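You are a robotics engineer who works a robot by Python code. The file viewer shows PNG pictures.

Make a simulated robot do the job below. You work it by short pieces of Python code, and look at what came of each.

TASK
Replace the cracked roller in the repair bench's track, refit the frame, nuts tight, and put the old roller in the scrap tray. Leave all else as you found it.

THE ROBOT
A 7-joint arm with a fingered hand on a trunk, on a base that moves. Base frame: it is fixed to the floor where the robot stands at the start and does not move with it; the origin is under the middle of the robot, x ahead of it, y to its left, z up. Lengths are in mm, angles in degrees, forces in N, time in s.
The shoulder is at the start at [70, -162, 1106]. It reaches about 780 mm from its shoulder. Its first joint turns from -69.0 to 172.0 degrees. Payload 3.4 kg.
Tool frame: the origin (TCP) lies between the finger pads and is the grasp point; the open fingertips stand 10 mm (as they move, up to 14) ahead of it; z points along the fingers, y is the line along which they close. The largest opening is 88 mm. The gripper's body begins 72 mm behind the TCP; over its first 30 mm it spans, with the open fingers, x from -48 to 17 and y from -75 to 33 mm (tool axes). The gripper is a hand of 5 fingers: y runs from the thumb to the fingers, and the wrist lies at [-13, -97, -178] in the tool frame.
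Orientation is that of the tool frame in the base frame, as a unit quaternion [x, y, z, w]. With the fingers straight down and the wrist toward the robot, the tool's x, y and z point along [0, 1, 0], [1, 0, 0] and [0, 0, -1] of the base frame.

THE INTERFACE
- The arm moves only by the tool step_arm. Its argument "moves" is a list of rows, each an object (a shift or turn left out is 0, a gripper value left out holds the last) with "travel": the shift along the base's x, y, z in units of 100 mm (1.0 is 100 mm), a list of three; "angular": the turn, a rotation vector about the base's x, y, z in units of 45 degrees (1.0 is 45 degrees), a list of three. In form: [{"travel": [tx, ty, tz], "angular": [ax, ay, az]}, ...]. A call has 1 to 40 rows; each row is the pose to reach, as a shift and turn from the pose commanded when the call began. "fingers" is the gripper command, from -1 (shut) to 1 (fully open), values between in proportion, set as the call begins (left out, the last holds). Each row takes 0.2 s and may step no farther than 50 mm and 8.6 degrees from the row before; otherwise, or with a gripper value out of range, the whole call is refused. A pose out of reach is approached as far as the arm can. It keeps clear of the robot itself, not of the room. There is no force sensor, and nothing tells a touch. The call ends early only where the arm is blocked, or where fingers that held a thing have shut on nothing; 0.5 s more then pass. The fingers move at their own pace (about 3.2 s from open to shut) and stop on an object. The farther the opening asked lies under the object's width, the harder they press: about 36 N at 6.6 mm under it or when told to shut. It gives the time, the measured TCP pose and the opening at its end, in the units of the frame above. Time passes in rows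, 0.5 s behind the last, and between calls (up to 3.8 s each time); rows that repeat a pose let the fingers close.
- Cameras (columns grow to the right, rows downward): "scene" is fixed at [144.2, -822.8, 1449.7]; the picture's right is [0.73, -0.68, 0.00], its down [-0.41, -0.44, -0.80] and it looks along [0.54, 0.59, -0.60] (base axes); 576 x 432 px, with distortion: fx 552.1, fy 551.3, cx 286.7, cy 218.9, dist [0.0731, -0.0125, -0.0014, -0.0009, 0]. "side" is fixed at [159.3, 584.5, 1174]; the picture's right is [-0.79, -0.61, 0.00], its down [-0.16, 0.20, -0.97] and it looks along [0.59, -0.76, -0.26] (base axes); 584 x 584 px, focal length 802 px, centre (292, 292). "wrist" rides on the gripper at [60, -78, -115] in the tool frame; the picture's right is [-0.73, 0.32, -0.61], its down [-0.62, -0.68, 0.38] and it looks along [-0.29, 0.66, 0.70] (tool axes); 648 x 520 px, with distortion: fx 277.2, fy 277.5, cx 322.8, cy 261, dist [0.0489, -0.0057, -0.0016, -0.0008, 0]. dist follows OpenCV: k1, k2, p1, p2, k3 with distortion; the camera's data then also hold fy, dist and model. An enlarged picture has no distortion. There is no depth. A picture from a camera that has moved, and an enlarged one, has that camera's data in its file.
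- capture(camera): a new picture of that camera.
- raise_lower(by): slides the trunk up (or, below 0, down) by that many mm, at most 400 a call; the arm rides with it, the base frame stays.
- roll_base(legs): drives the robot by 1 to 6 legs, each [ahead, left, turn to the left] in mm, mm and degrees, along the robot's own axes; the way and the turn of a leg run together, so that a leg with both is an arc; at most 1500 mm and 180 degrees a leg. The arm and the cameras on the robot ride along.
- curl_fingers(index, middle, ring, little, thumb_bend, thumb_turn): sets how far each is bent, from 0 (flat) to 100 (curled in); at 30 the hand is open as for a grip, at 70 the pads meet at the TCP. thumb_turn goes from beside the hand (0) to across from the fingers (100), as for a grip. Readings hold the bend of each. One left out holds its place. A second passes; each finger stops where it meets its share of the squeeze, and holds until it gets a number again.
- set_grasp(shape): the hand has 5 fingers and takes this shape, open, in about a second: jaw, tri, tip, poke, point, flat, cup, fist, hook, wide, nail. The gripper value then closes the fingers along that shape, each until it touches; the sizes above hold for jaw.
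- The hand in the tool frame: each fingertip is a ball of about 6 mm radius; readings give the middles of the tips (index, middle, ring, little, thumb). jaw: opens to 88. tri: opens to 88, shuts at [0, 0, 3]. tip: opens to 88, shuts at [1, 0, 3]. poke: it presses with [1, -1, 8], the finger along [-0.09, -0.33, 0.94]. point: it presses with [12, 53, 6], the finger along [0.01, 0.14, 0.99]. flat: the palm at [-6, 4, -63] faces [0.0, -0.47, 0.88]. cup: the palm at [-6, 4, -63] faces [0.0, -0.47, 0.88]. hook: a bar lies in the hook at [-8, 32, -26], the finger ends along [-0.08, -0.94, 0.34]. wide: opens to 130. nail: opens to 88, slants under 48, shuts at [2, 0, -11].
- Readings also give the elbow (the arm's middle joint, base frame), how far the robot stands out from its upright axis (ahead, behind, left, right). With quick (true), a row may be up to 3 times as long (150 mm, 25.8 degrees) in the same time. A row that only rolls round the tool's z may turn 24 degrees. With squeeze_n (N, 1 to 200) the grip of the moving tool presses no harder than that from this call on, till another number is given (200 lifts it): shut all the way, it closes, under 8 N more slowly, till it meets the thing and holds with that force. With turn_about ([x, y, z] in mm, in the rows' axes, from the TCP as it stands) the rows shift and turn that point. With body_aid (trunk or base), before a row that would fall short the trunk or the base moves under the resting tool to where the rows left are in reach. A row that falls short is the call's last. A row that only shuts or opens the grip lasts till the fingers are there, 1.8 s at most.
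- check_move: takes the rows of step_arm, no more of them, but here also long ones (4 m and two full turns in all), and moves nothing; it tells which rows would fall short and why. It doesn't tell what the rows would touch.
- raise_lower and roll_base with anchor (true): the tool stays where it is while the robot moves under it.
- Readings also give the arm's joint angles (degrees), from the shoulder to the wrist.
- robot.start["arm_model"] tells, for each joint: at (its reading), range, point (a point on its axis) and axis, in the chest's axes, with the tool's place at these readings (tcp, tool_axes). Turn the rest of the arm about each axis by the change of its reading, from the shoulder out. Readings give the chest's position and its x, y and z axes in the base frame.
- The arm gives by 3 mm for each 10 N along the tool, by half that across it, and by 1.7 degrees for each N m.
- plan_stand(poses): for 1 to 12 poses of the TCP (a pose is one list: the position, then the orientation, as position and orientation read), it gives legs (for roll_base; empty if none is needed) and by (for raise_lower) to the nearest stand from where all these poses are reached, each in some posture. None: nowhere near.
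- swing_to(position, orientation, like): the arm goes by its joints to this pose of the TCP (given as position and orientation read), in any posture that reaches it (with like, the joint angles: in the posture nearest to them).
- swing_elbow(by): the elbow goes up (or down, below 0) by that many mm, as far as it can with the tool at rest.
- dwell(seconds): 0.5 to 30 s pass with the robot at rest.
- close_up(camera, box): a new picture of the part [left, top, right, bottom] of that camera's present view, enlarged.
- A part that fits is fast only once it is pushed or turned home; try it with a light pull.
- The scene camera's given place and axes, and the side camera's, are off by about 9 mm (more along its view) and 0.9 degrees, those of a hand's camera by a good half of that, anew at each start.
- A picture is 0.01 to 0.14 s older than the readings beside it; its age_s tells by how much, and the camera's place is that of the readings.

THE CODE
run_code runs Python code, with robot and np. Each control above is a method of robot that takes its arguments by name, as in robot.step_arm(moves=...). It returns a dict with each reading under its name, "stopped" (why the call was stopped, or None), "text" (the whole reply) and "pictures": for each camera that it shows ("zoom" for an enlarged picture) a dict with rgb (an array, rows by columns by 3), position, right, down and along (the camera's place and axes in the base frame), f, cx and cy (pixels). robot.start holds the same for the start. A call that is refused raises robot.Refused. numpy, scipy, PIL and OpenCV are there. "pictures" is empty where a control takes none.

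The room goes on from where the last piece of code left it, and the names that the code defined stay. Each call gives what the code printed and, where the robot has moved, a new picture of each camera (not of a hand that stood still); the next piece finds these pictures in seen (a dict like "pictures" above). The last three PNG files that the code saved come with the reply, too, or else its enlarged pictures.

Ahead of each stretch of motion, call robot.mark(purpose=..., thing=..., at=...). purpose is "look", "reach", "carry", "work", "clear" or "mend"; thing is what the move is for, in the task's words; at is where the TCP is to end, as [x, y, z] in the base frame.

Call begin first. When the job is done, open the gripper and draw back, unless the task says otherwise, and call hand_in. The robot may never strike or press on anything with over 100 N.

Request:
begin()

```text
The code runs in /workdir/runs/start0.
t: 0.0
position: [451.5, 71.1, 974.1]
orientation: [0.708, 0.707, 0.001, -0.001]
finger_gap: 87.8
shape: jaw
bend: [30.0, 30.0, 30.0, 30.0, 30.0, 97.0]
fingertips: [[5.2, 48.6, 2.0], [-9.6, 49.5, 3.3], [-22.9, 49.9, -0.1], [-36.0, 48.5, -15.8], [0.6, -50.1, 0.9]]
joint angles: [116.9, 10.1, -108.1, 113.5, 72.5, -76.2, 107.3]
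elbow: [351.3, -188.2, 1239.6]
trunk travel left (down, up): [-592.0, 348.0]
robot x, y, heading: [-0.4, 4.8, 0.2]
stands out: [515.0, 261.0, 261.0, 261.0]
chest position: [0.7, 0.5, 1105.3]
chest axes: [[1.0, 0.0, -0.0009], [0.0, 1.0, 0.0008], [0.0009, -0.0008, 1.0]]
at 0 s; pictures: scene, wrist, side
```

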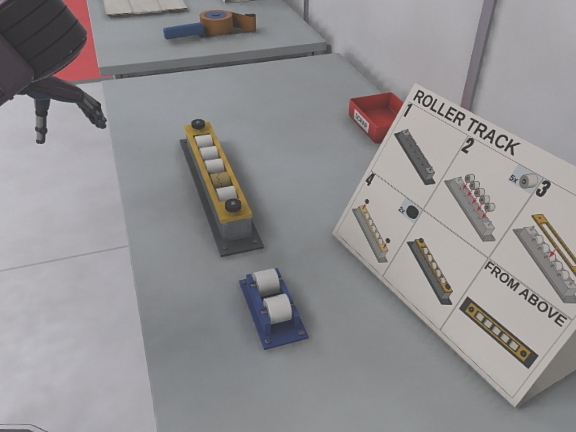

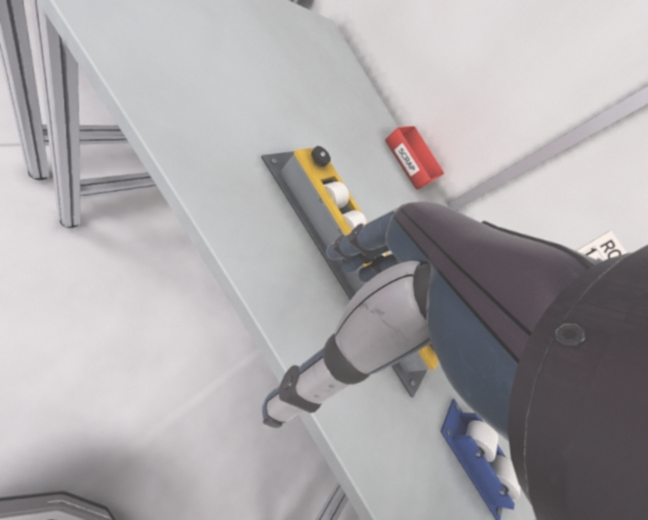

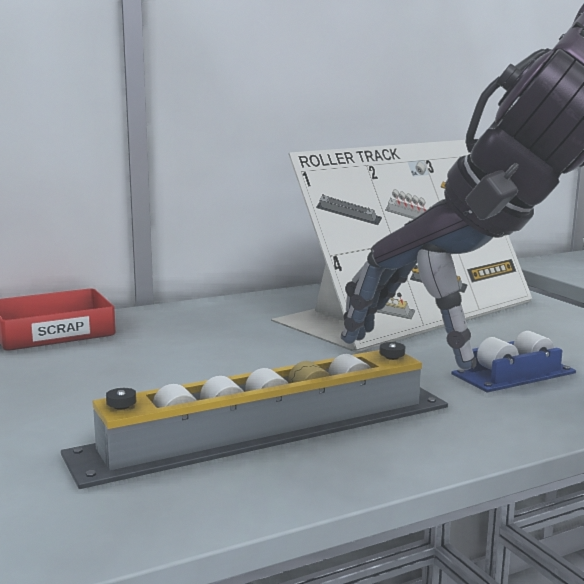

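```python
from PIL import Image
import json
def save(p,name):
    Image.fromarray(np.array(p['rgb']).astype(np.uint8)).save(name)
def cu(cam,box,name):
    r=robot.close_up(camera=cam,box=box)
    p=r['pictures']['zoom']
    save(p,name)
    return p
print(robot.start.keys())
print(robot.start['arm_model'])
for k,v in robot.start['pictures'].items(): print(k,{a:b for a,b in v.items() if a!='rgb'})
z1=cu('scene',[330,80,576,410],'a.png')
z2=cu('scene',[160,105,310,265],'b.png')
z3=cu('scene',[225,255,325,355],'c.png')
print({a:b for a,b in z1.items() if a!='rgb'},z1['rgb'].shape)
```

```text
dict_keys(['stopped', 'text', 't', 'position', 'orientation', 'finger_gap', 'shape', 'bend', 'fingertips', 'joint angles', 'elbow', 'trunk travel left (down, up)', 'robot x, y, heading', 'stands out', 'chest position', 'chest axes', 'pictures', 'arm_model'])
{'at': [116.92, 10.05, -108.11, 113.53, 72.48, -76.22, 107.33], 'range': [[-66.0, 170.0], [-23.0, 147.0], [-147.0, 147.0], [2.0, 144.0], [-164.0, 164.0], [-81.0, 81.0], [-172.0, 172.0]], 'point': [[69.1, -94.3, 0.1], [69.1, -160.8, 0.2], [150.4, -177.0, 41.6], [348.4, -187.9, 132.4], [367.5, -104.4, 111.4], [352.3, 60.3, 46.8], [385.5, 60.2, 2.9]], 'axis': [[0.0, -1.0, 0.0008], [0.4535, -0.0007, -0.8912], [0.8776, -0.1742, 0.4467], [-0.3827, 0.3067, 0.8715], [-0.0856, 0.9274, -0.364], [0.762, 0.2963, 0.5758], [0.603, -0.0007, -0.7977]], 'slides': [False, False, False, False, False, False, False], 'tcp': [449.5, 72.8, -130.9], 'tool_axes': [[0.0017, 1.0, 0.0005], [1.0, -0.0017, 0.0015], [0.0015, 0.0004, -1.0]]}
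scene {'position': array([ 144.2, -822.8, 1449.7]), 'right': array([ 0.7323, -0.681 ,  0.    ]), 'down': array([-0.4084, -0.4392, -0.8002]), 'along': array([ 0.5449,  0.586 , -0.5997]), 'f': 552.1, 'cx': 286.7, 'cy': 218.9, 'fy': 551.3, 'dist': array([ 0.0731, -0.0125, -0.0014, -0.0009,  0.    ]), 'model': 'radial', 'age_s': 0.034}
wrist {'position': array([ 372.7,  133. , 1089. ]), 'right': array([ 0.3207, -0.728 ,  0.6059]), 'down': array([-0.683 , -0.6209, -0.3848]), 'along': array([ 0.6564, -0.2904, -0.6963]), 'f': 277.2, 'cx': 322.8, 'cy': 261.0, 'fy': 277.5, 'dist': array([ 0.0489, -0.0057, -0.0016, -0.0008,  0.    ]), 'model': 'radial', 'age_s': 0.039}
side {'position': array([ 159.3,  584.5, 1174. ]), 'right': array([-0.789 , -0.6144,  0.    ]), 'down': array([-0.1592,  0.2044, -0.9659]), 'along': array([ 0.5934, -0.762 , -0.2591]), 'f': 802.3, 'cx': 292.0, 'cy': 292.0, 'age_s': 0.03}
{'position': array([ 144.2, -822.8, 1449.7]), 'right': array([ 0.7323, -0.681 ,  0.    ]), 'down': array([-0.4084, -0.4392, -0.8002]), 'along': array([ 0.5449,  0.586 , -0.5997]), 'f': 732.0, 'cx': 193.5, 'cy': 183.3, 'age_s': 0.034} (435, 576, 3)
at 0 s; pictures: a.png, b.png, c.png
```

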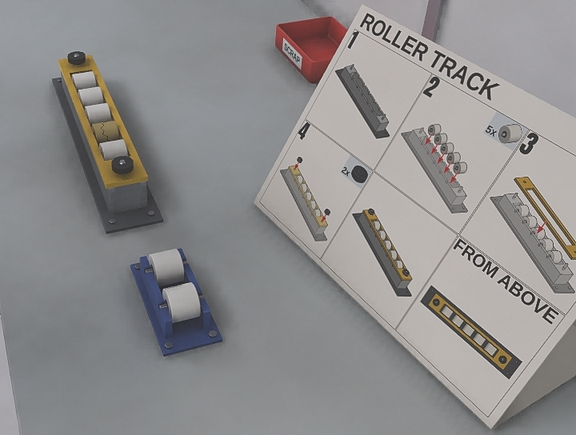

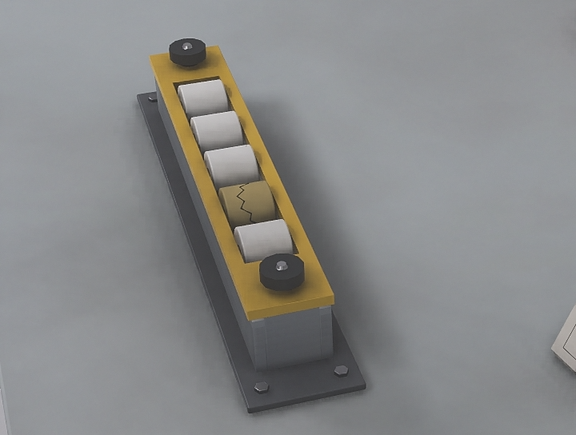

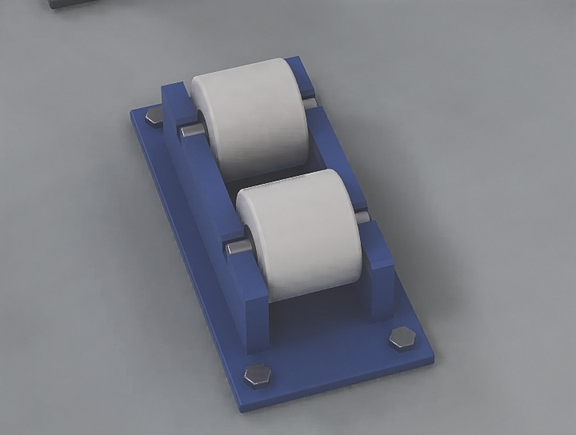

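```python
z4=cu('scene',[430,140,576,300],'a.png')
z5=cu('scene',[335,170,475,310],'b.png')
z6=cu('scene',[370,95,470,195],'c.png')
```

```text
at 0 s; pictures: a.png, b.png, c.png
```

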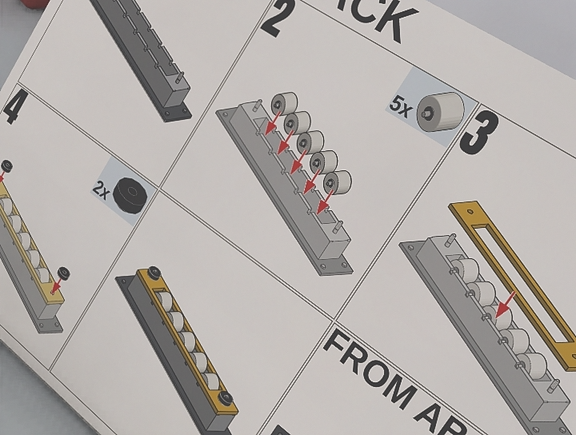

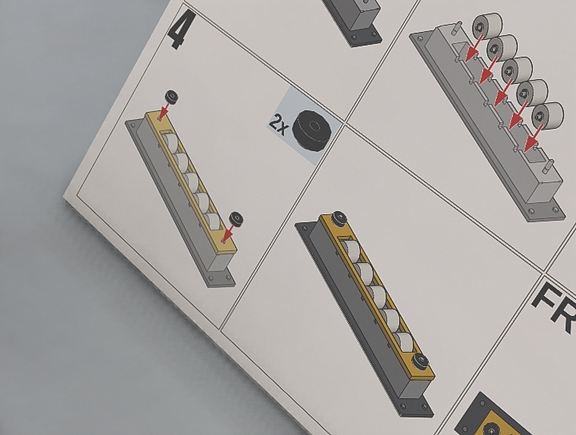

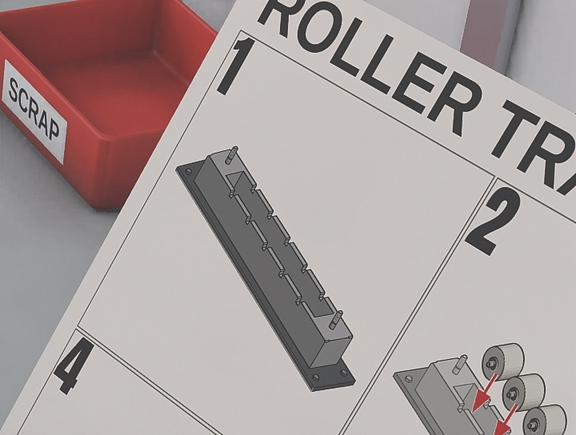

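```python
s1=cu('side',[55,360,195,500],'a.png')
s2=cu('side',[330,310,460,440],'b.png')
s3=cu('side',[445,295,584,425],'c.png')
```

```text
at 0 s; pictures: a.png, b.png, c.png
```

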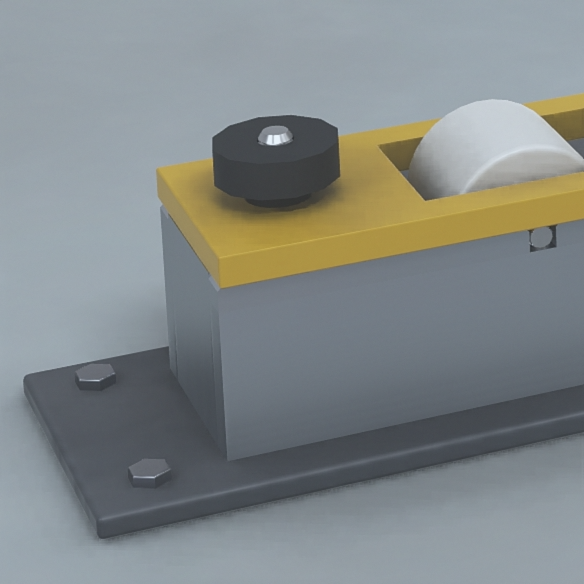

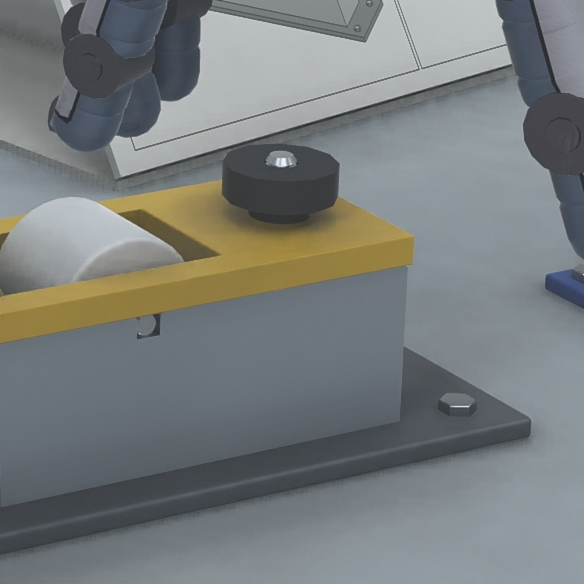

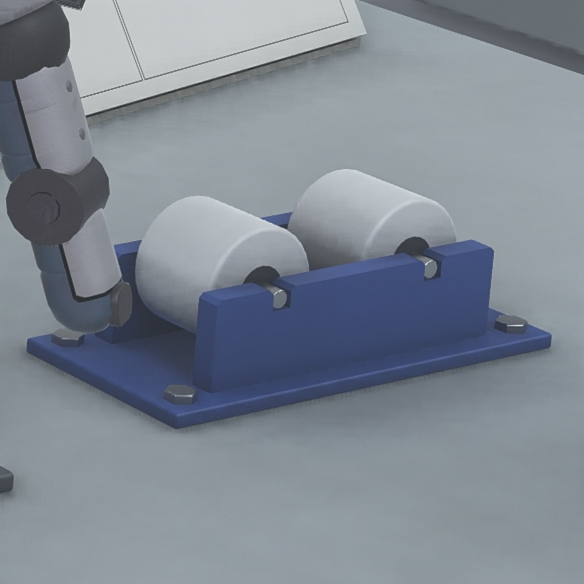

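```python
import cv2
from scipy.spatial.transform import Rotation as Rot
def ray(p,u,v):
    f=p['f']; fy=p.get('fy',f)
    if 'dist' in p and p['dist'] is not None:
        K=np.array([[f,0,p['cx']],[0,fy,p['cy']],[0,0,1.]])
        x,y=cv2.undistortPoints(np.array([[[u,v]]],float),K,np.array(p['dist'],float))[0,0]
    else:
        x=(u-p['cx'])/f; y=(v-p['cy'])/fy
    d=np.array(p['right'])*x+np.array(p['down'])*y+np.array(p['along'])
    return np.array(p['position'],float), d/np.linalg.norm(d)
def tri(rays):
    A=np.zeros((3,3));b=np.zeros(3)
    for o,d in rays:
        M=np.eye(3)-np.outer(d,d);A+=M;b+=M@o
    X=np.linalg.solve(A,b)
    return X,[float(np.linalg.norm((np.eye(3)-np.outer(d,d))@(X-o))) for o,d in rays]
def onz(p,u,v,z):
    o,d=ray(p,u,v); return o+d*(z-o[2])/d[2]
def proj(p,X):
    X=np.atleast_2d(np.array(X,float))-np.array(p['position'])
    c=np.stack([X@np.array(p['right']),X@np.array(p['down']),X@np.array(p['along'])],1)
    f=p['f']; fy=p.get('fy',f)
    K=np.array([[f,0,p['cx']],[0,fy,p['cy']],[0,0,1.]])
    dist=np.array(p['dist'],float) if 'dist' in p and p['dist'] is not None else np.zeros(5)
    return cv2.projectPoints(c,np.zeros(3),np.zeros(3),K,dist)[0][:,0,:]
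def meta(p): return {a:b for a,b in p.items() if a!='rgb'}
z7=cu('scene',[192,185,288,257],'a.png')
z8=cu('scene',[156,108,252,180],'b.png')
z9=cu('scene',[20,75,116,147],'c.png')
for z in (z2,z3,z7,z8,z9,s1,s2,s3): print(z['f'],z['cx'],z['cy'],z['rgb'].shape, z['along'])
```

```text
1504.0 427.9 309.4 (435, 576, 3) [ 0.5449  0.586  -0.5997]
2410.8 338.8 -157.9 (435, 576, 3) [ 0.5449  0.586  -0.5997]
3321.6 568.2 204.9 (435, 576, 3) [ 0.5449  0.586  -0.5997]
3329.9 784.1 667.7 (435, 576, 3) [ 0.5449  0.586  -0.5997]
3350.9 1593.7 863.0 (435, 576, 3) [ 0.5449  0.586  -0.5997]
3346.6 988.6 -283.7 (584, 584, 3) [ 0.5934 -0.762  -0.2591]
3604.0 -170.7 -80.9 (584, 584, 3) [ 0.5934 -0.762  -0.2591]
3370.7 -642.8 6.3 (584, 584, 3) [ 0.5934 -0.762  -0.2591]
at 0 s; pictures: a.png, b.png, c.png
```

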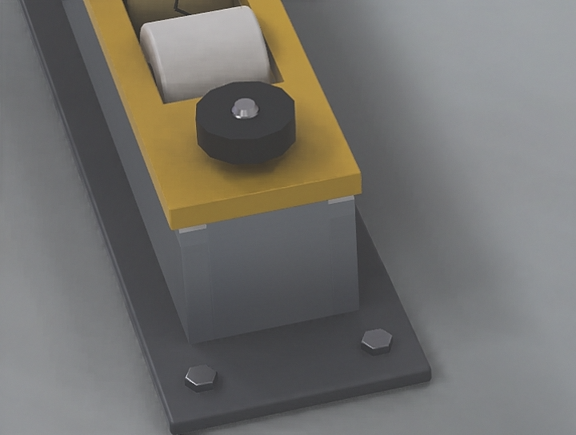

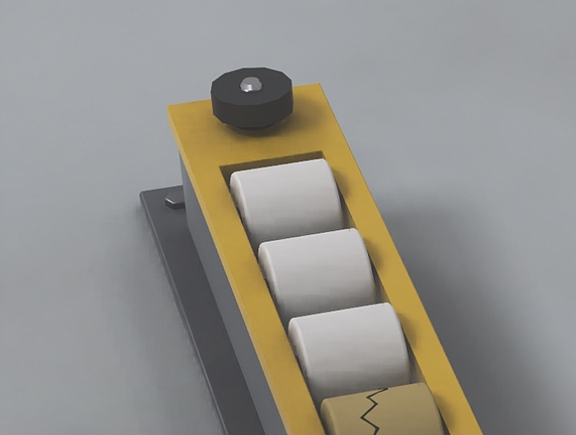

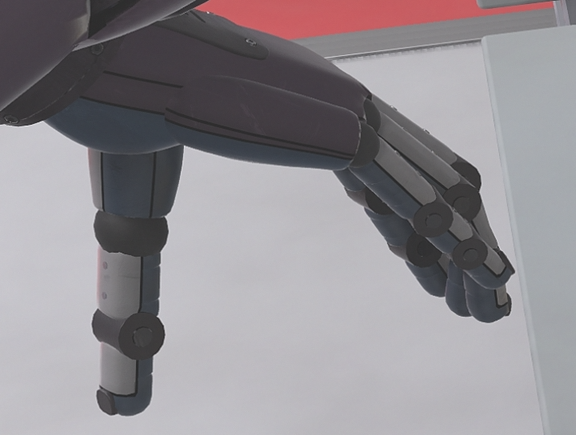

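```python
obs={
'fAn':[(z8,168,105),(s1,219,257)],
'fAf':[(z8,320,83),(s1,157,170)],
'fBn':[(z7,170,210),(s2,413,236)],
'sA':[(z8,251,81),(s1,275,130)],
'sB':[(z7,245,104),(s2,281,155)],
'bBn':[(z7,201,375),(s2,457,402)],
'pBn':[(z7,171,425),(s2,531,420)],
'pAn':[(z8,140,193),(s1,100,522)],
'hB':[(z3,257,374),(s3,511,322)],
'hA':[(z3,156,116),(s3,180,392)],
'wAn':[(z8,220,166),(s1,424,201)],
'wAf':[(z8,322,151),(s1,378,144)],
'wBn':[(z7,164,103),(s2,221,255)],
}
for k,o in obs.items():
    X,e=tri([ray(*a) for a in o]);print(k,X.round(1),np.round(e,1))
w1=cu('wrist',[255,130,375,230],'a.png')
w2=cu('wrist',[385,335,535,520],'b.png')
w3=cu('wrist',[370,110,470,200],'c.png')
st=robot.start
Rm=Rot.from_quat(st['orientation']).as_matrix()
tips=np.array(st['position'])+np.array(st['fingertips'])@Rm.T
print(tips)
print(proj(z9,tips),proj(s2,tips),proj(s3,tips),proj(st['pictures']['wrist'],tips))
```

```text
fAn [727.9 144.  869.8] [9.7 9.7]
fAf [779.8 119.9 869.6] [9.8 9.8]
fBn [ 576.8 -182.8  866.4] [8.5 8.5]
sA [744.7 112.1 885.8] [9.5 9.5]
sB [ 611.6 -175.6  883.1] [8.7 8.7]
bBn [ 570.9 -198.8  817.5] [8.7 8.7]
pBn [ 553.5 -206.8  813.9] [8.3 8.3]
pAn [731.4 178.8 817.7] [9.9 9.9]
hB [ 487.1 -407.   814.3] [8. 8.]
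hA [ 541.6 -287.9  815.5] [8. 8.]
wAn [715.5  93.6 869.2] [9.4 9.4]
wAf [749.   77.2 869.6] [9.2 9.2]
wBn [ 607.2 -140.3  867.3] [8.8 8.8]
[[500.10730525  76.23693532 972.11461051]
 [500.98638828  61.43941206 970.77277655]
 [501.36758255  48.12930183 974.13516509]
 [499.94903672  34.98696453 989.79807345]
 [401.4008999   71.77335371 973.20179979]]
[[423.87562255 337.17861978]
 [451.16366677 357.47099559]
 [471.69585287 362.71630363]
 [478.34194312 332.21784418]
 [109.42417974 451.62132092]] [[ 72.88254865 126.04814103]
 [114.63897928 111.90803762]
 [153.34180993  76.39889858]
 [200.42170866 -19.61742265]
 [591.42768937 230.13735167]] [[-414.98543375  199.85163678]
 [-375.93204843  186.62687358]
 [-339.73459247  153.41636999]
 [-295.70234645   63.61553371]
 [  69.99239805  297.20277505]] [[340.15667818 250.60193356]
 [354.78213387 264.41214598]
 [371.89387278 274.23320932]
 [402.75813127 279.59946083]
 [283.49061671 411.84303426]]
at 0 s; pictures: a.png, b.png, c.png
```

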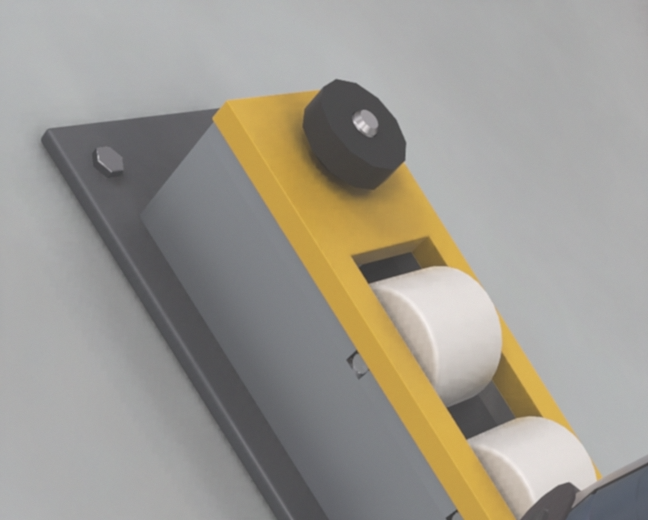

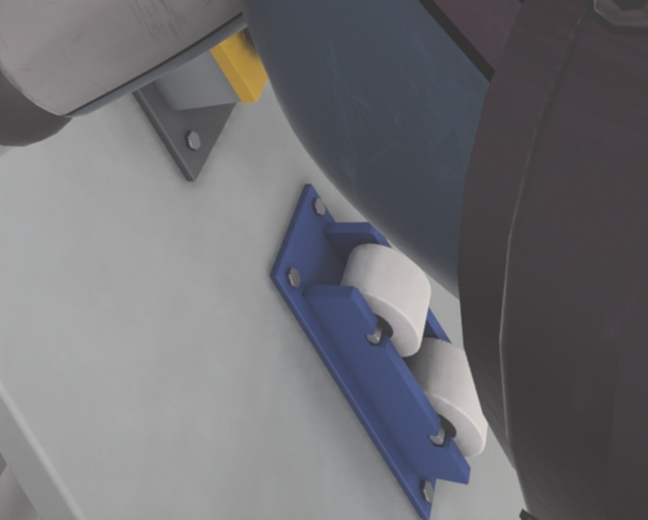

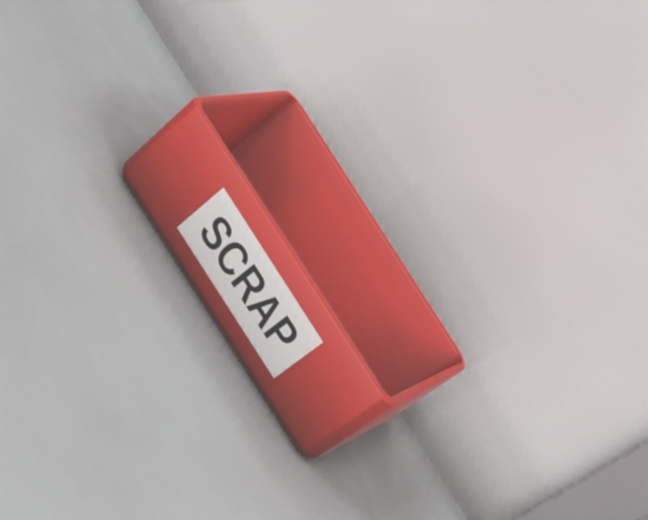

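```python
s4=cu('side',[0,255,130,385],'a.png')
z10=cu('scene',[330,80,426,152],'b.png')
w4=cu('wrist',[240,220,420,440],'c.png')
print(proj(w4,tips), meta(w4))
```

```text
[[348.29212043  72.91721113]
 [383.32956613 105.98023744]
 [424.24626432 129.48108571]
 [497.71513442 142.26652796]
 [213.855221   454.63339086]] {'position': array([ 372.7,  133. , 1089. ]), 'right': array([ 0.3207, -0.728 ,  0.6059]), 'down': array([-0.683 , -0.6209, -0.3848]), 'along': array([ 0.6564, -0.2904, -0.6963]), 'f': 664.4, 'cx': 306.7, 'cy': 97.8, 'age_s': 0.039}
at 0 s; pictures: a.png, b.png, c.png
```

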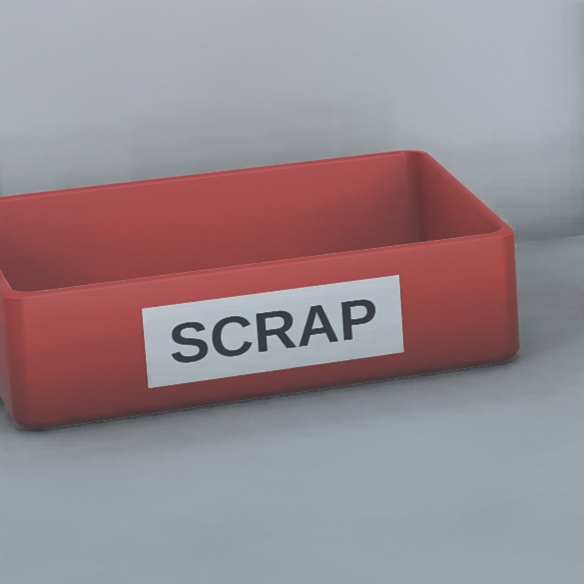

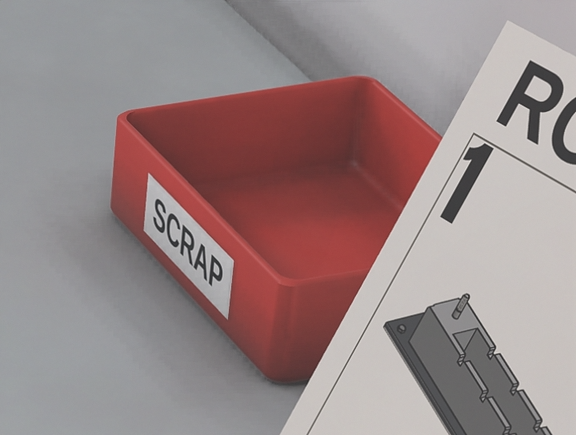

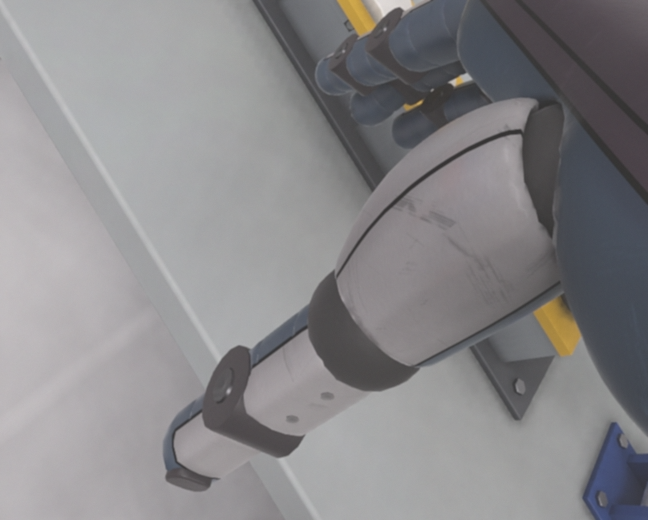

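```python
s5=cu('side',[330,230,490,390],'a.png')
s6=cu('side',[240,325,370,455],'b.png')
z11=cu('scene',[175,143,271,215],'c.png')
print(proj(s5,tips))
```

```text
[[ 59.21420012 394.44823567]
 [ 93.14187931 382.95920548]
 [124.58846616 354.10753738]
 [162.84153704 276.0929443 ]
 [480.53932098 479.0221634 ]]
at 0 s; pictures: a.png, b.png, c.png
```

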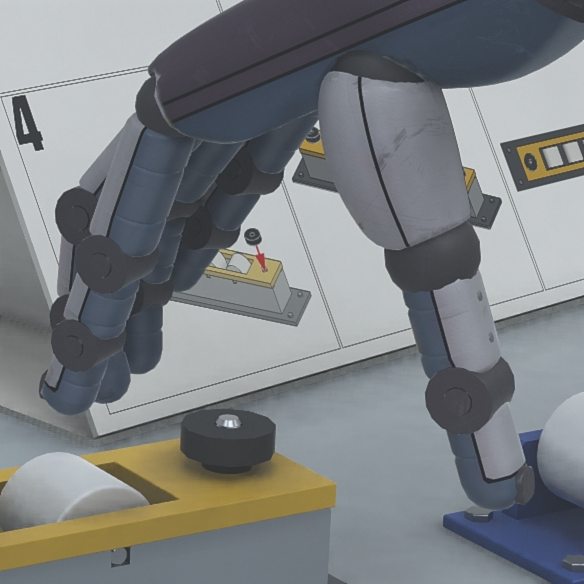

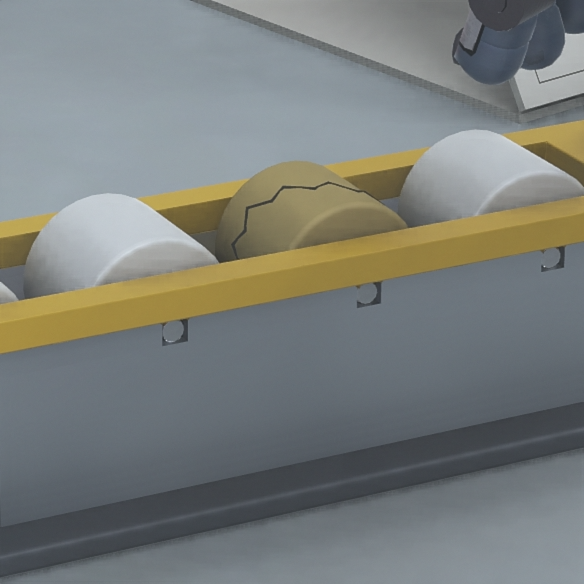

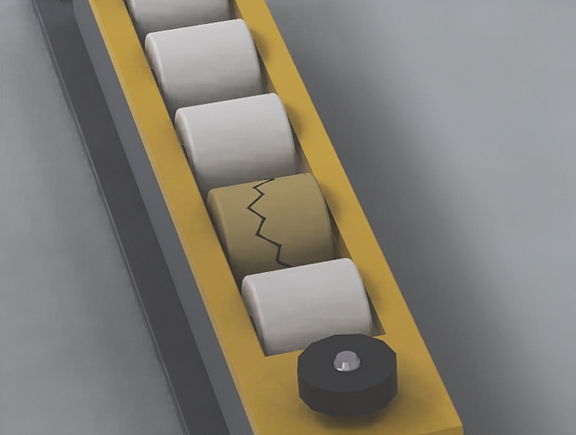

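```python
from scipy.optimize import least_squares
def camname(p):
    pos=np.array(p['position'])
    if np.linalg.norm(pos-[144.2,-822.8,1449.7])<1: return 'scene'
    if np.linalg.norm(pos-[159.3,584.5,1174])<1: return 'side'
    return 'wrist'
P0=dict(cx=678,cy=-32,yaw=65.2,Lf=180,Wf=28.5,zf=868,tf=8,Ls=158,zs=885,Lw=129,Ww=18.5,Lp=212,Wp=40,zp=815,Lb=179,Wb=27,Lbo=198,Wbo=28,hbo=3,pitch=52,za=857,
        hx=540,hy=-360,hyaw=65,HL=72,HW=36,Hz=813,HLb=65,HWb=29,Hp=28,Hza=845,Hwa=26,HLw=55,HWw=27,Hzw=848)
for c in ('scene','side','wrist'):
    for i in range(6): P0[c+str(i)]=0.
def T(P,u,v,z):
    a=np.radians(P['yaw']);U=np.array([np.cos(a),np.sin(a),0]);V=np.array([np.sin(a),-np.cos(a),0])
    return np.array([P['cx'],P['cy'],z])+u*U+v*V
def H(P,u,v,z):
    a=np.radians(P['hyaw']);U=np.array([np.cos(a),np.sin(a),0]);V=np.array([np.sin(a),-np.cos(a),0])
    return np.array([P['hx'],P['hy'],z])+u*U+v*V
def corr(p,P):
    c=camname(p)
    R=np.stack([p['right'],p['down'],p['along']],1)
    U_,_,Vt=np.linalg.svd(R);R=U_@Vt
    d=np.array([P[c+str(i)] for i in range(6)])
    R2=R@Rot.from_rotvec(np.radians(d[3:])).as_matrix()
    q=dict(p);q['position']=np.array(p['position'])+R@d[:3];q['right'],q['down'],q['along']=R2.T
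    return q
M={
'fAn':lambda P:T(P,P['Lf'],-P['Wf'],P['zf']),'fAf':lambda P:T(P,P['Lf'],P['Wf'],P['zf']),
'fBn':lambda P:T(P,-P['Lf'],-P['Wf'],P['zf']),'fBf':lambda P:T(P,-P['Lf'],P['Wf'],P['zf']),
'gAn':lambda P:T(P,P['Lf'],-P['Wf'],P['zf']-P['tf']),'gBn':lambda P:T(P,-P['Lf'],-P['Wf'],P['zf']-P['tf']),'gBf':lambda P:T(P,-P['Lf'],P['Wf'],P['zf']-P['tf']),
'sA':lambda P:T(P,P['Ls'],0,P['zs']),'sB':lambda P:T(P,-P['Ls'],0,P['zs']),
'wAn':lambda P:T(P,P['Lw'],-P['Ww'],P['zf']),'wAf':lambda P:T(P,P['Lw'],P['Ww'],P['zf']),
'wBn':lambda P:T(P,-P['Lw'],-P['Ww'],P['zf']),'wBf':lambda P:T(P,-P['Lw'],P['Ww'],P['zf']),
'pAn':lambda P:T(P,P['Lp'],-P['Wp'],P['zp']),'pAf':lambda P:T(P,P['Lp'],P['Wp'],P['zp']),
'pBn':lambda P:T(P,-P['Lp'],-P['Wp'],P['zp']),'pBf':lambda P:T(P,-P['Lp'],P['Wp'],P['zp']),
'bAn':lambda P:T(P,P['Lbo'],-P['Wbo'],P['zp']+P['hbo']),'bAf':lambda P:T(P,P['Lbo'],P['Wbo'],P['zp']+P['hbo']),
'bBn':lambda P:T(P,-P['Lbo'],-P['Wbo'],P['zp']+P['hbo']),'bBf':lambda P:T(P,-P['Lbo'],P['Wbo'],P['zp']+P['hbo']),
'cAn':lambda P:T(P,P['Lb'],-P['Wb'],P['zp']),'cBn':lambda P:T(P,-P['Lb'],-P['Wb'],P['zp']),'cBf':lambda P:T(P,-P['Lb'],P['Wb'],P['zp']),
'hbBn':lambda P:H(P,-P['HLb'],-P['HWb'],P['Hz']+P['hbo']),'hbBf':lambda P:H(P,-P['HLb'],P['HWb'],P['Hz']+P['hbo']),
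'hbAn':lambda P:H(P,P['HLb'],-P['HWb'],P['Hz']+P['hbo']),'hbAf':lambda P:H(P,P['HLb'],P['HWb'],P['Hz']+P['hbo']),
'hpBn':lambda P:H(P,-P['HL'],-P['HW'],P['Hz']),'hpBf':lambda P:H(P,-P['HL'],P['HW'],P['Hz']),
'hpAn':lambda P:H(P,P['HL'],-P['HW'],P['Hz']),'hpAf':lambda P:H(P,P['HL'],P['HW'],P['Hz']),
'haA':lambda P:H(P,P['Hp'],-P['Hwa'],P['Hza']),'haB':lambda P:H(P,-P['Hp'],-P['Hwa'],P['Hza']),
'hwAn':lambda P:H(P,P['HLw'],-P['HWw'],P['Hzw']),'hwBn':lambda P:H(P,-P['HLw'],-P['HWw'],P['Hzw']),'hwBf':lambda P:H(P,-P['HLw'],P['HWw'],P['Hzw']),'hwAf':lambda P:H(P,P['HLw'],P['HWw'],P['Hzw']),
}
for i in range(5): M['ax%d'%i]=(lambda P,i=i:T(P,(2-i)*P['pitch'],-P['Wb'],P['za']))
for i in range(5): M['tip%d'%i]=(lambda P,X=tips[i].copy():X)
OBS=[]
def add(k,lst,s=1.5):
    for p,u,v in lst: OBS.append((k,meta(p),u,v,s))
add('fAn',[(z8,168,105),(s1,219,257),(w1,227,100)])
add('fAf',[(z8,320,83),(s1,157,170)])
add('fBn',[(z7,170,210),(s2,413,236),(w2,257,101)])
add('fBf',[(z7,360,173)])
add('gAn',[(s1,220,289),(w1,213,119)]);add('gBn',[(z7,172,230),(s2,412,264)]);add('gBf',[(z7,360,193)])
add('sA',[(z8,251,81),(s1,275,130),(w1,368,121)]);add('sB',[(z7,245,104),(s2,281,155)])
add('wAn',[(z8,220,166),(s1,424,201),(w1,351,256)]);add('wAf',[(z8,322,151),(s1,378,144),(w1,430,236)])
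add('wBn',[(z7,164,103),(s2,221,255)]);add('wBf',[(z7,284,82),(s2,141,208)])
add('pBn',[(z7,171,425),(s2,531,420),(w2,192,181)],2.5);add('pAn',[(z8,140,193),(s1,100,522),(w1,47,128)],2.5);add('pAf',[(s1,23,376)],2.5);add('pBf',[(z7,431,371)],2.5)
add('bBn',[(z7,201,375),(s2,457,401),(w2,195,140)]);add('bBf',[(z7,377,339)]);add('bAn',[(s1,149,468),(w1,110,159)]);add('bAf',[(s1,95,372)])
add('cAn',[(s1,227,460),(w1,141,215)],2);add('cBn',[(z7,191,343),(s2,400,421)],2);add('cBf',[(z7,358,309)],2)
add('ax0',[(s1,543,238),(w1,357,365)]);add('ax2',[(s6,175,332)]);add('ax3',[(s6,369,294)]);add('ax4',[(s6,553,259),(s2,148,326)])
add('hbBn',[(z3,257,374),(s3,511,321),(w2,428,491)]);add('hbAn',[(z3,156,115),(s3,180,391),(w2,294,277)]);add('hbBf',[(z3,403,337)]);add('hbAf',[(w2,320,206)])
add('hpBn',[(z3,240,405),(s3,551,336)],2.5);add('hpAn',[(z3,130,110),(s3,178,416),(w2,274,276)],2.5);add('hpBf',[(z3,434,356)],2.5);add('hpAf',[(s3,27,340),(w2,310,184)],2.5)
add('haA',[(s3,280,299),(z3,183,132),(w2,372,339)],2.5);add('haB',[(s3,431,269),(z3,229,248),(w2,436,439)],2.5)
add('hwAn',[(s3,216,306),(z3,162,86)],2.5);add('hwBn',[(s3,493,249),(z3,246,301),(w2,470,484)],4);add('hwBf',[(z3,395,264)],2.5);add('hwAf',[(z3,299,56)],2.5)
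add('tip0',[(s5,69,389),(z9,438,277),(w4,337,76)],5);add('tip1',[(z9,466,297),(w4,371,103),(s5,104,380)],5);add('tip2',[(z9,487,301),(w4,413,129),(s5,137,351)],5);add('tip4',[(z9,126,392),(s5,489,479),(w4,198,453)],6)
FREE={}
def addfree(k,lst,s=1.5):
    add(k,lst,s);X,_=tri([ray(*a) for a in lst])
    for i in range(3):P0[k+'_'+str(i)]=X[i]
    M[k]=lambda P,k=k:np.array([P[k+'_%d'%i] for i in range(3)])
addfree('lTL',[(s4,142,308),(z10,149,173),(w3,223,187)])
addfree('lTR',[(s4,399,275),(z10,233,260),(w3,323,343)])
addfree('lBL',[(s4,148,388),(z10,144,230),(w3,177,228)])
addfree('lBR',[(s4,403,352),(z10,227,320),(w3,276,378)])
def solve(P0,extra=None):
    keys=list(P0)
    def res(x):
        P=dict(zip(keys,x));r=[];cache={}
        for k,p,u,v,s in OBS:
            key=(p['f'],p['cx'],p['cy'],tuple(p['position']))
            if key not in cache: cache[key]=corr(p,P)
            q=cache[key];X=M[k](P)
            if 'dist' in q: uv=proj(q,X)[0]
            else:
                d=X-q['position'];zz=d@q['along'];uv=np.array([q['cx']+q['f']*(d@q['right'])/zz,q['cy']+q['f']*(d@q['down'])/zz])
            r+=list((uv-[u,v])/s)
        for c,k in (('scene',1),('side',1),('wrist',.55)):
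            for i,sg in enumerate([5,5,8,.55,.55,.55]): r.append(P[c+str(i)]/(sg*k))
        r.append((P['lTL_2']-P['lTR_2'])/.3);r.append((P['lBL_2']-P['lBR_2'])/.3)
        if extra: r+=list(extra(P))
        r+=list((x-np.array([P0[k] for k in keys]))/300)
        return np.array(r)
    s=least_squares(res,np.array([P0[k] for k in keys],float),loss='soft_l1',f_scale=2)
    cov=np.linalg.inv(s.jac.T@s.jac)
    return dict(zip(keys,s.x)),dict(zip(keys,np.sqrt(np.diag(cov)))),res(s.x)
P,SD,r=solve(P0)
for k in P: print(k,round(P[k],2),'+-',round(SD[k],2),end=' | ')
print()
for i,o in enumerate(OBS):
    e=r[2*i:2*i+2]
    if np.abs(e).max()>1.5: print(o[0],camname(o[1]),(e*o[4]).round(1))
print(M['sA'](P),M['sB'](P))
```

```text
cx 674.52 +- 1.27 | cy -32.32 +- 1.15 | yaw 65.41 +- 0.2 | Lf 180.47 +- 0.96 | Wf 28.4 +- 0.23 | zf 858.65 +- 0.97 | tf 7.69 +- 0.25 | Ls 158.77 +- 0.86 | zs 874.68 +- 0.93 | Lw 129.04 +- 0.7 | Ww 18.69 +- 0.21 | Lp 212.95 +- 1.16 | Wp 39.49 +- 0.42 | zp 806.78 +- 1.2 | Lb 180.6 +- 0.99 | Wb 25.99 +- 0.33 | Lbo 198.5 +- 1.06 | Wbo 26.81 +- 0.28 | hbo 3.13 +- 0.26 | pitch 51.67 +- 0.29 | za 846.85 +- 1.0 | hx 534.94 +- 1.56 | hy -361.67 +- 2.45 | hyaw 65.41 +- 0.25 | HL 74.08 +- 0.57 | HW 34.55 +- 0.43 | Hz 805.59 +- 1.28 | HLb 65.75 +- 0.44 | HWb 26.07 +- 0.3 | Hp 29.79 +- 0.51 | Hza 831.69 +- 1.22 | Hwa 25.36 +- 0.52 | HLw 54.78 +- 0.58 | HWw 26.37 +- 0.46 | Hzw 833.68 +- 1.21 | scene0 -5.41 +- 3.72 | scene1 3.18 +- 2.1 | scene2 0.83 +- 5.64 | scene3 -0.75 +- 0.11 | scene4 0.03 +- 0.18 | scene5 -0.2 +- 0.16 | side0 -2.34 +- 2.17 | side1 -0.15 +- 1.52 | side2 2.14 +- 3.45 | side3 -0.16 +- 0.13 | side4 -0.02 +- 0.19 | side5 -0.42 +- 0.08 | wrist0 4.6 +- 0.7 | wrist1 0.18 +- 0.73 | wrist2 -4.31 +- 1.25 | wrist3 0.23 +- 0.15 | wrist4 -0.41 +- 0.15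 | wrist5 0.08 +- 0.14 | lTL_0 1098.83 +- 3.59 | lTL_1 -30.71 +- 2.34 | lTL_2 837.68 +- 1.74 | lTR_0 1066.21 +- 3.42 | lTR_1 -103.15 +- 2.39 | lTR_2 837.72 +- 1.74 | lBL_0 1098.85 +- 3.61 | lBL_1 -30.73 +- 2.34 | lBL_2 811.85 +- 1.83 | lBR_0 1066.53 +- 3.44 | lBR_1 -103.23 +- 2.4 | lBR_2 811.92 +- 1.83 | 
[740.57444373 112.05356232 874.6783594 ] [ 608.45939477 -176.69930536  874.6783594 ]
at 0 s; pictures: none, as the robot has not moved
```

```python
def overlay(p,curves,name,P_=None,scale=1):
    q=corr(p,P_ or P);im=np.ascontiguousarray(np.array(p['rgb']).astype(np.uint8))
    if scale!=1: im=cv2.resize(im,None,fx=scale,fy=scale,interpolation=cv2.INTER_CUBIC)
    for c in curves:
        uv=(proj(q,c)+.5)*scale-.5
        if len(uv)==1: cv2.circle(im,tuple(int(a) for a in np.round(uv[0]*16)),40,(255,0,0),1,cv2.LINE_AA,4)
        else: cv2.polylines(im,[np.round(uv*16).astype(np.int32)],False,(255,0,0),1,cv2.LINE_AA,4)
    if name: Image.fromarray(im).save(name)
    return im
th=np.linspace(0,2*np.pi,49)
def circz(c,r): return np.array(c)+np.stack([r*np.cos(th),r*np.sin(th),0*th],1)
def circT(F,u,v,z,r): return np.array([F(P,u+r*np.cos(t),v,z+r*np.sin(t)) for t in th])
def nutc(u):
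    return [circz(T(P,u,0,872.2),15),circz(T(P,u,0,862.2),15),circz(T(P,u,0,858.7),8),circz(T(P,u,0,872.2),4)]
def rollc(F,u,z,r=20,w=16): return [circT(F,u,-w,z,r),circT(F,u,w,z,r)]
cs=nutc(P['Ls'])+nutc(-P['Ls'])+rollc(T,2*P['pitch'],P['za'])+rollc(T,-2*P['pitch'],P['za'])+rollc(H,P['Hp'],P['Hza'])+rollc(H,-P['Hp'],P['Hza'])
a=np.hstack([overlay(s1,cs,None),overlay(s2,cs,None)]);Image.fromarray(a).save('a.png')
a=np.hstack([overlay(z7,cs,None),overlay(z3,cs,None)]);Image.fromarray(a).save('b.png')
overlay(s3,cs,'c.png')
# table height from plate bottom corners
def zat(p,u,v,X):
    o,d=ray(corr(p,P),u,v);t=((X[:2]-o[:2])@d[:2])/(d[:2]@d[:2]);return (o+t*d)
print(zat(s1,101,538,M['pAn'](P)),zat(s2,530,436,M['pBn'](P)),zat(s3,178,429,M['hpAn'](P)))
for nm,l in dict(tNL=[(s4,12,293),(z10,120,113),(w3,196,98)],tNR=[(s4,511,231),(z10,284,283),(w3,389,401)],tFL=[(z10,368,76),(w3,291,91)],tFR=[(s4,422,150),(w3,464,366)],tNLb=[(s4,22,431),(z10,112,210),(w3,123,173)]).items():
    print(nm,tri([ray(corr(p,P),u,v) for p,u,v in l]))
sc=st['pictures']['scene'];sd=st['pictures']['side']
for u,v in [(334,235),(516,405),(103,82),(157,430),(340,54)]: print(onz(corr(sc,P),u,v,801))
print(tri([ray(corr(sc,P),416,83),ray(corr(sd,P),290,152)]))
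```

```text
[727.1161572  177.63023841 802.19601058] [ 550.1838653  -209.45013707  801.9821697 ] [ 533.78833587 -280.17470731  801.65440854]
tNL (array([1116.80759432,    2.17638406,  846.78541   ]), [0.37944125385069993, 0.3409125678317159, 0.5640240920139792])
tNR (array([1053.3015502 , -138.05466819,  846.72287348]), [0.1886379034084871, 0.186866699331567, 0.2915405379805841])
tFL (array([1221.56514062,  -43.63992898,  846.14609481]), [0.3118429820668089, 0.3118429820665549])
tFR (array([1157.05279623, -185.3271833 ,  846.06951262]), [0.4712695649852655, 0.4712695649849558])
tNLb (array([1116.76702492,    1.39910475,  802.83441481]), [1.1163822830381578, 0.5659886054746448, 1.4027223806190343])
[ 741.88164785 -301.26401868  801.        ]
[ 659.44017903 -706.60489082  801.        ]
[758.87088487 593.19749191 801.        ]
[ 291.02173914 -417.58681532  801.        ]
[1401.90396547  296.50741962  801.        ]
(array([ 882.64165912, -332.8286666 , 1065.71218143]), [0.05488314443628999, 0.054883144436210084])
at 0 s; pictures: a.png, b.png, c.png
```

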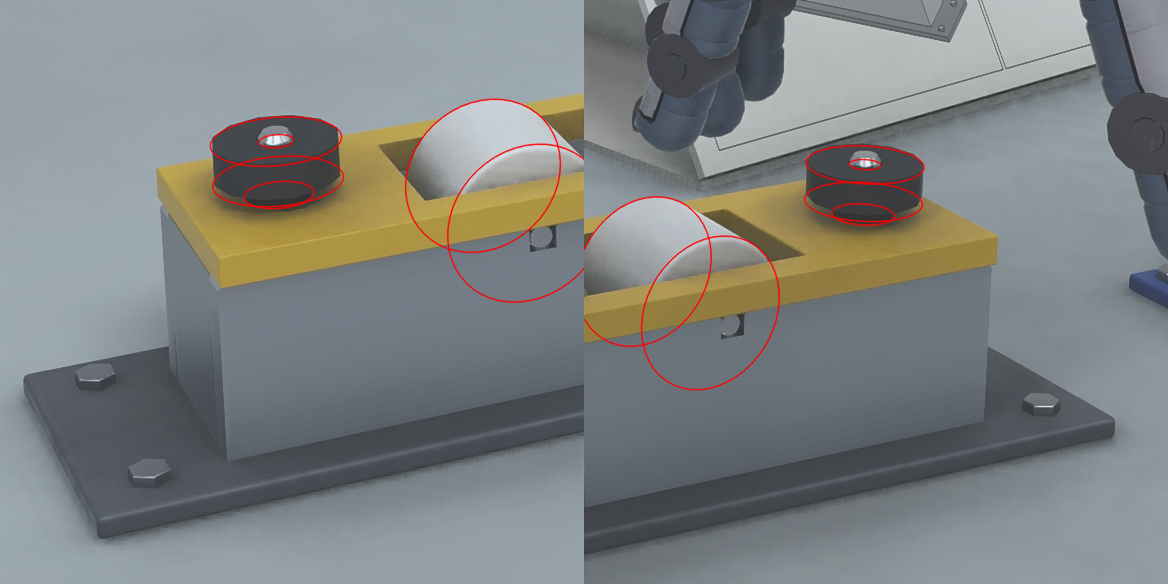

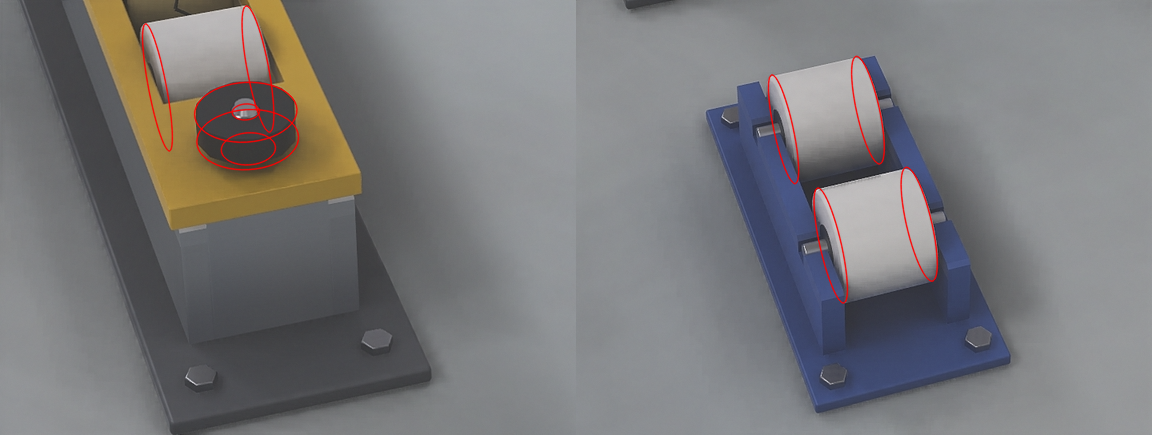

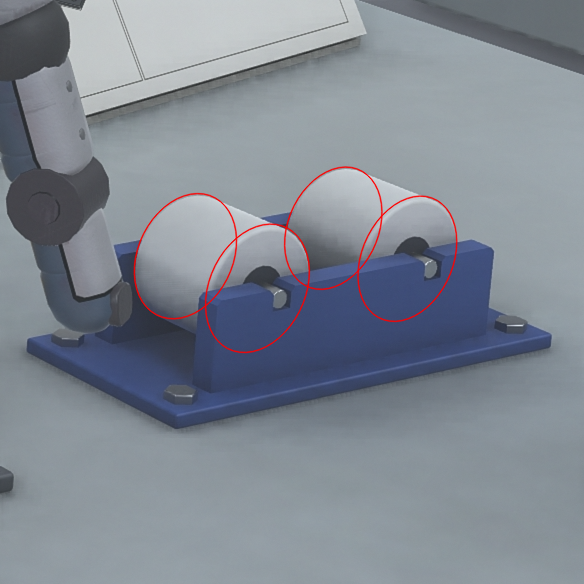

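```python
AM=st['arm_model']
q0=np.array(AM['at']);pts=np.array(AM['point']);axs=np.array(AM['axis']);axs/=np.linalg.norm(axs,axis=1)[:,None];rng=np.array(AM['range'])
def fk(q,full=False):
    R=np.eye(3);t=np.zeros(3);J=[]
    for i in range(7):
        Ri=Rot.from_rotvec(axs[i]*np.radians(q[i]-q0[i])).as_matrix()
        J.append((R@pts[i]+t,R@axs[i]))
        t=t+R@(pts[i]-Ri@pts[i]);R=R@Ri
    p=R@np.array(AM['tcp'])+t;Rt=R@np.array(AM['tool_axes']).T
    return (p,Rt,J) if full else (p,Rt)
R0=np.array([[0,1,0],[1,0,0],[0,0,-1.]]).T
def Rz(a): return Rot.from_euler('z',a,degrees=True).as_matrix()
def Ry_(yaw,tilt=0): return Rz(yaw)@R0@Rot.from_euler('x',-tilt,degrees=True).as_matrix()
def quat(R): return Rot.from_matrix(R).as_quat().tolist()
def rows_from(p0,Rr0,poses):
    return [dict(travel=((np.array(p)-p0)/100).tolist(),angular=(np.degrees(Rot.from_matrix(R@Rr0.T).as_rotvec())/45).tolist()) for p,R in poses]
p_c=np.array(st['position']);R_c=Rot.from_quat(st['orientation']).as_matrix()
sA=M['sA'](P);sB=M['sB'](P)
print(robot.plan_stand(poses=[list(sA)+quat(Ry_(0)),list(sB)+quat(Ry_(0))]))
print(robot.plan_stand(poses=[[1125,-86,840]+quat(Ry_(-24))]))
print(robot.plan_stand(poses=[[1125,-86,840]+quat(Ry_(-24,30))]))
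X=[450,-162,870]
print(robot.check_move(moves=rows_from(p_c,R_c,[(X,Ry_(a)) for a in range(0,300,10)])))
print(robot.check_move(moves=rows_from(p_c,R_c,[(X,Ry_(-a)) for a in range(0,300,10)])))
```

```text
{'stopped': None, 'text': 'legs: [[150.0, 150.0, 0.0]]\nby: 0.0', 'legs': [[150.0, 150.0, 0.0]], 'by': 0.0, 'pictures': {}}
{'stopped': None, 'text': 'legs: [[525.0, 150.0, 0.0]]\nby: 0.0', 'legs': [[525.0, 150.0, 0.0]], 'by': 0.0, 'pictures': {}}
{'stopped': None, 'text': 'legs: [[450.0, 75.0, 0.0]]\nby: -100.0', 'legs': [[450.0, 75.0, 0.0]], 'by': -100.0, 'pictures': {}}
{'stopped': None, 'text': 'would fall short: row 19, 20, 21, 22, 23, 24, 25 (row 19: joint 3, 6, 7 at its end (1 is at the shoulder); short by 1.0 mm and 65.0 degrees; another posture of the arm reaches the last pose; with body_aid the robot looks for a place from which the rows are in reach)\nfingertips at the last pose, as now bent (base frame): [[470.0, -205.0, 869.0], [457.0, -211.0, 868.0], [444.0, -216.0, 871.0], [431.0, -218.0, 887.0], [432.0, -114.0, 870.0]]', 'would fall short': 'row 19, 20, 21, 22, 23, 24, 25 (row 19: joint 3, 6, 7 at its end (1 is at the shoulder); short by 1.0 mm and 65.0 degrees; another posture of the arm reaches the last pose; with body_aid the robot looks for a place from which the rows are in reach)', 'fingertips at the last pose, as now bent (base frame)': [[470.0, -205.0, 869.0], [457.0, -211.0, 868.0], [444.0, -216.0, 871.0], [431.0, -218.0, 887.0], [432.0, -114.0, 870.0]], 'pictures': {}}
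{'stopped': None, 'text': 'would fall short: row 13, 14, 15, 16, 17, 18, 19, 20 (row 13: joint 3, 6, 7 at its end (1 is at the shoulder); short by 1.0 mm and 5.0 degrees; another posture of the arm reaches the last pose; with body_aid the robot looks for a place from which the rows are in reach)\nfingertips at the last pose, as now bent (base frame): [[461.0, -113.0, 869.0], [474.0, -117.0, 868.0], [488.0, -122.0, 871.0], [499.0, -128.0, 887.0], [432.0, -208.0, 870.0]]', 'would fall short': 'row 13, 14, 15, 16, 17, 18, 19, 20 (row 13: joint 3, 6, 7 at its end (1 is at the shoulder); short by 1.0 mm and 5.0 degrees; another posture of the arm reaches the last pose; with body_aid the robot looks for a place from which the rows are in reach)', 'fingertips at the last pose, as now bent (base frame)': [[461.0, -113.0, 869.0], [474.0, -117.0, 868.0], [488.0, -122.0, 871.0], [499.0, -128.0, 887.0], [432.0, -208.0, 870.0]], 'pictures': {}}
at 0 s; pictures: scene, wrist, side
```

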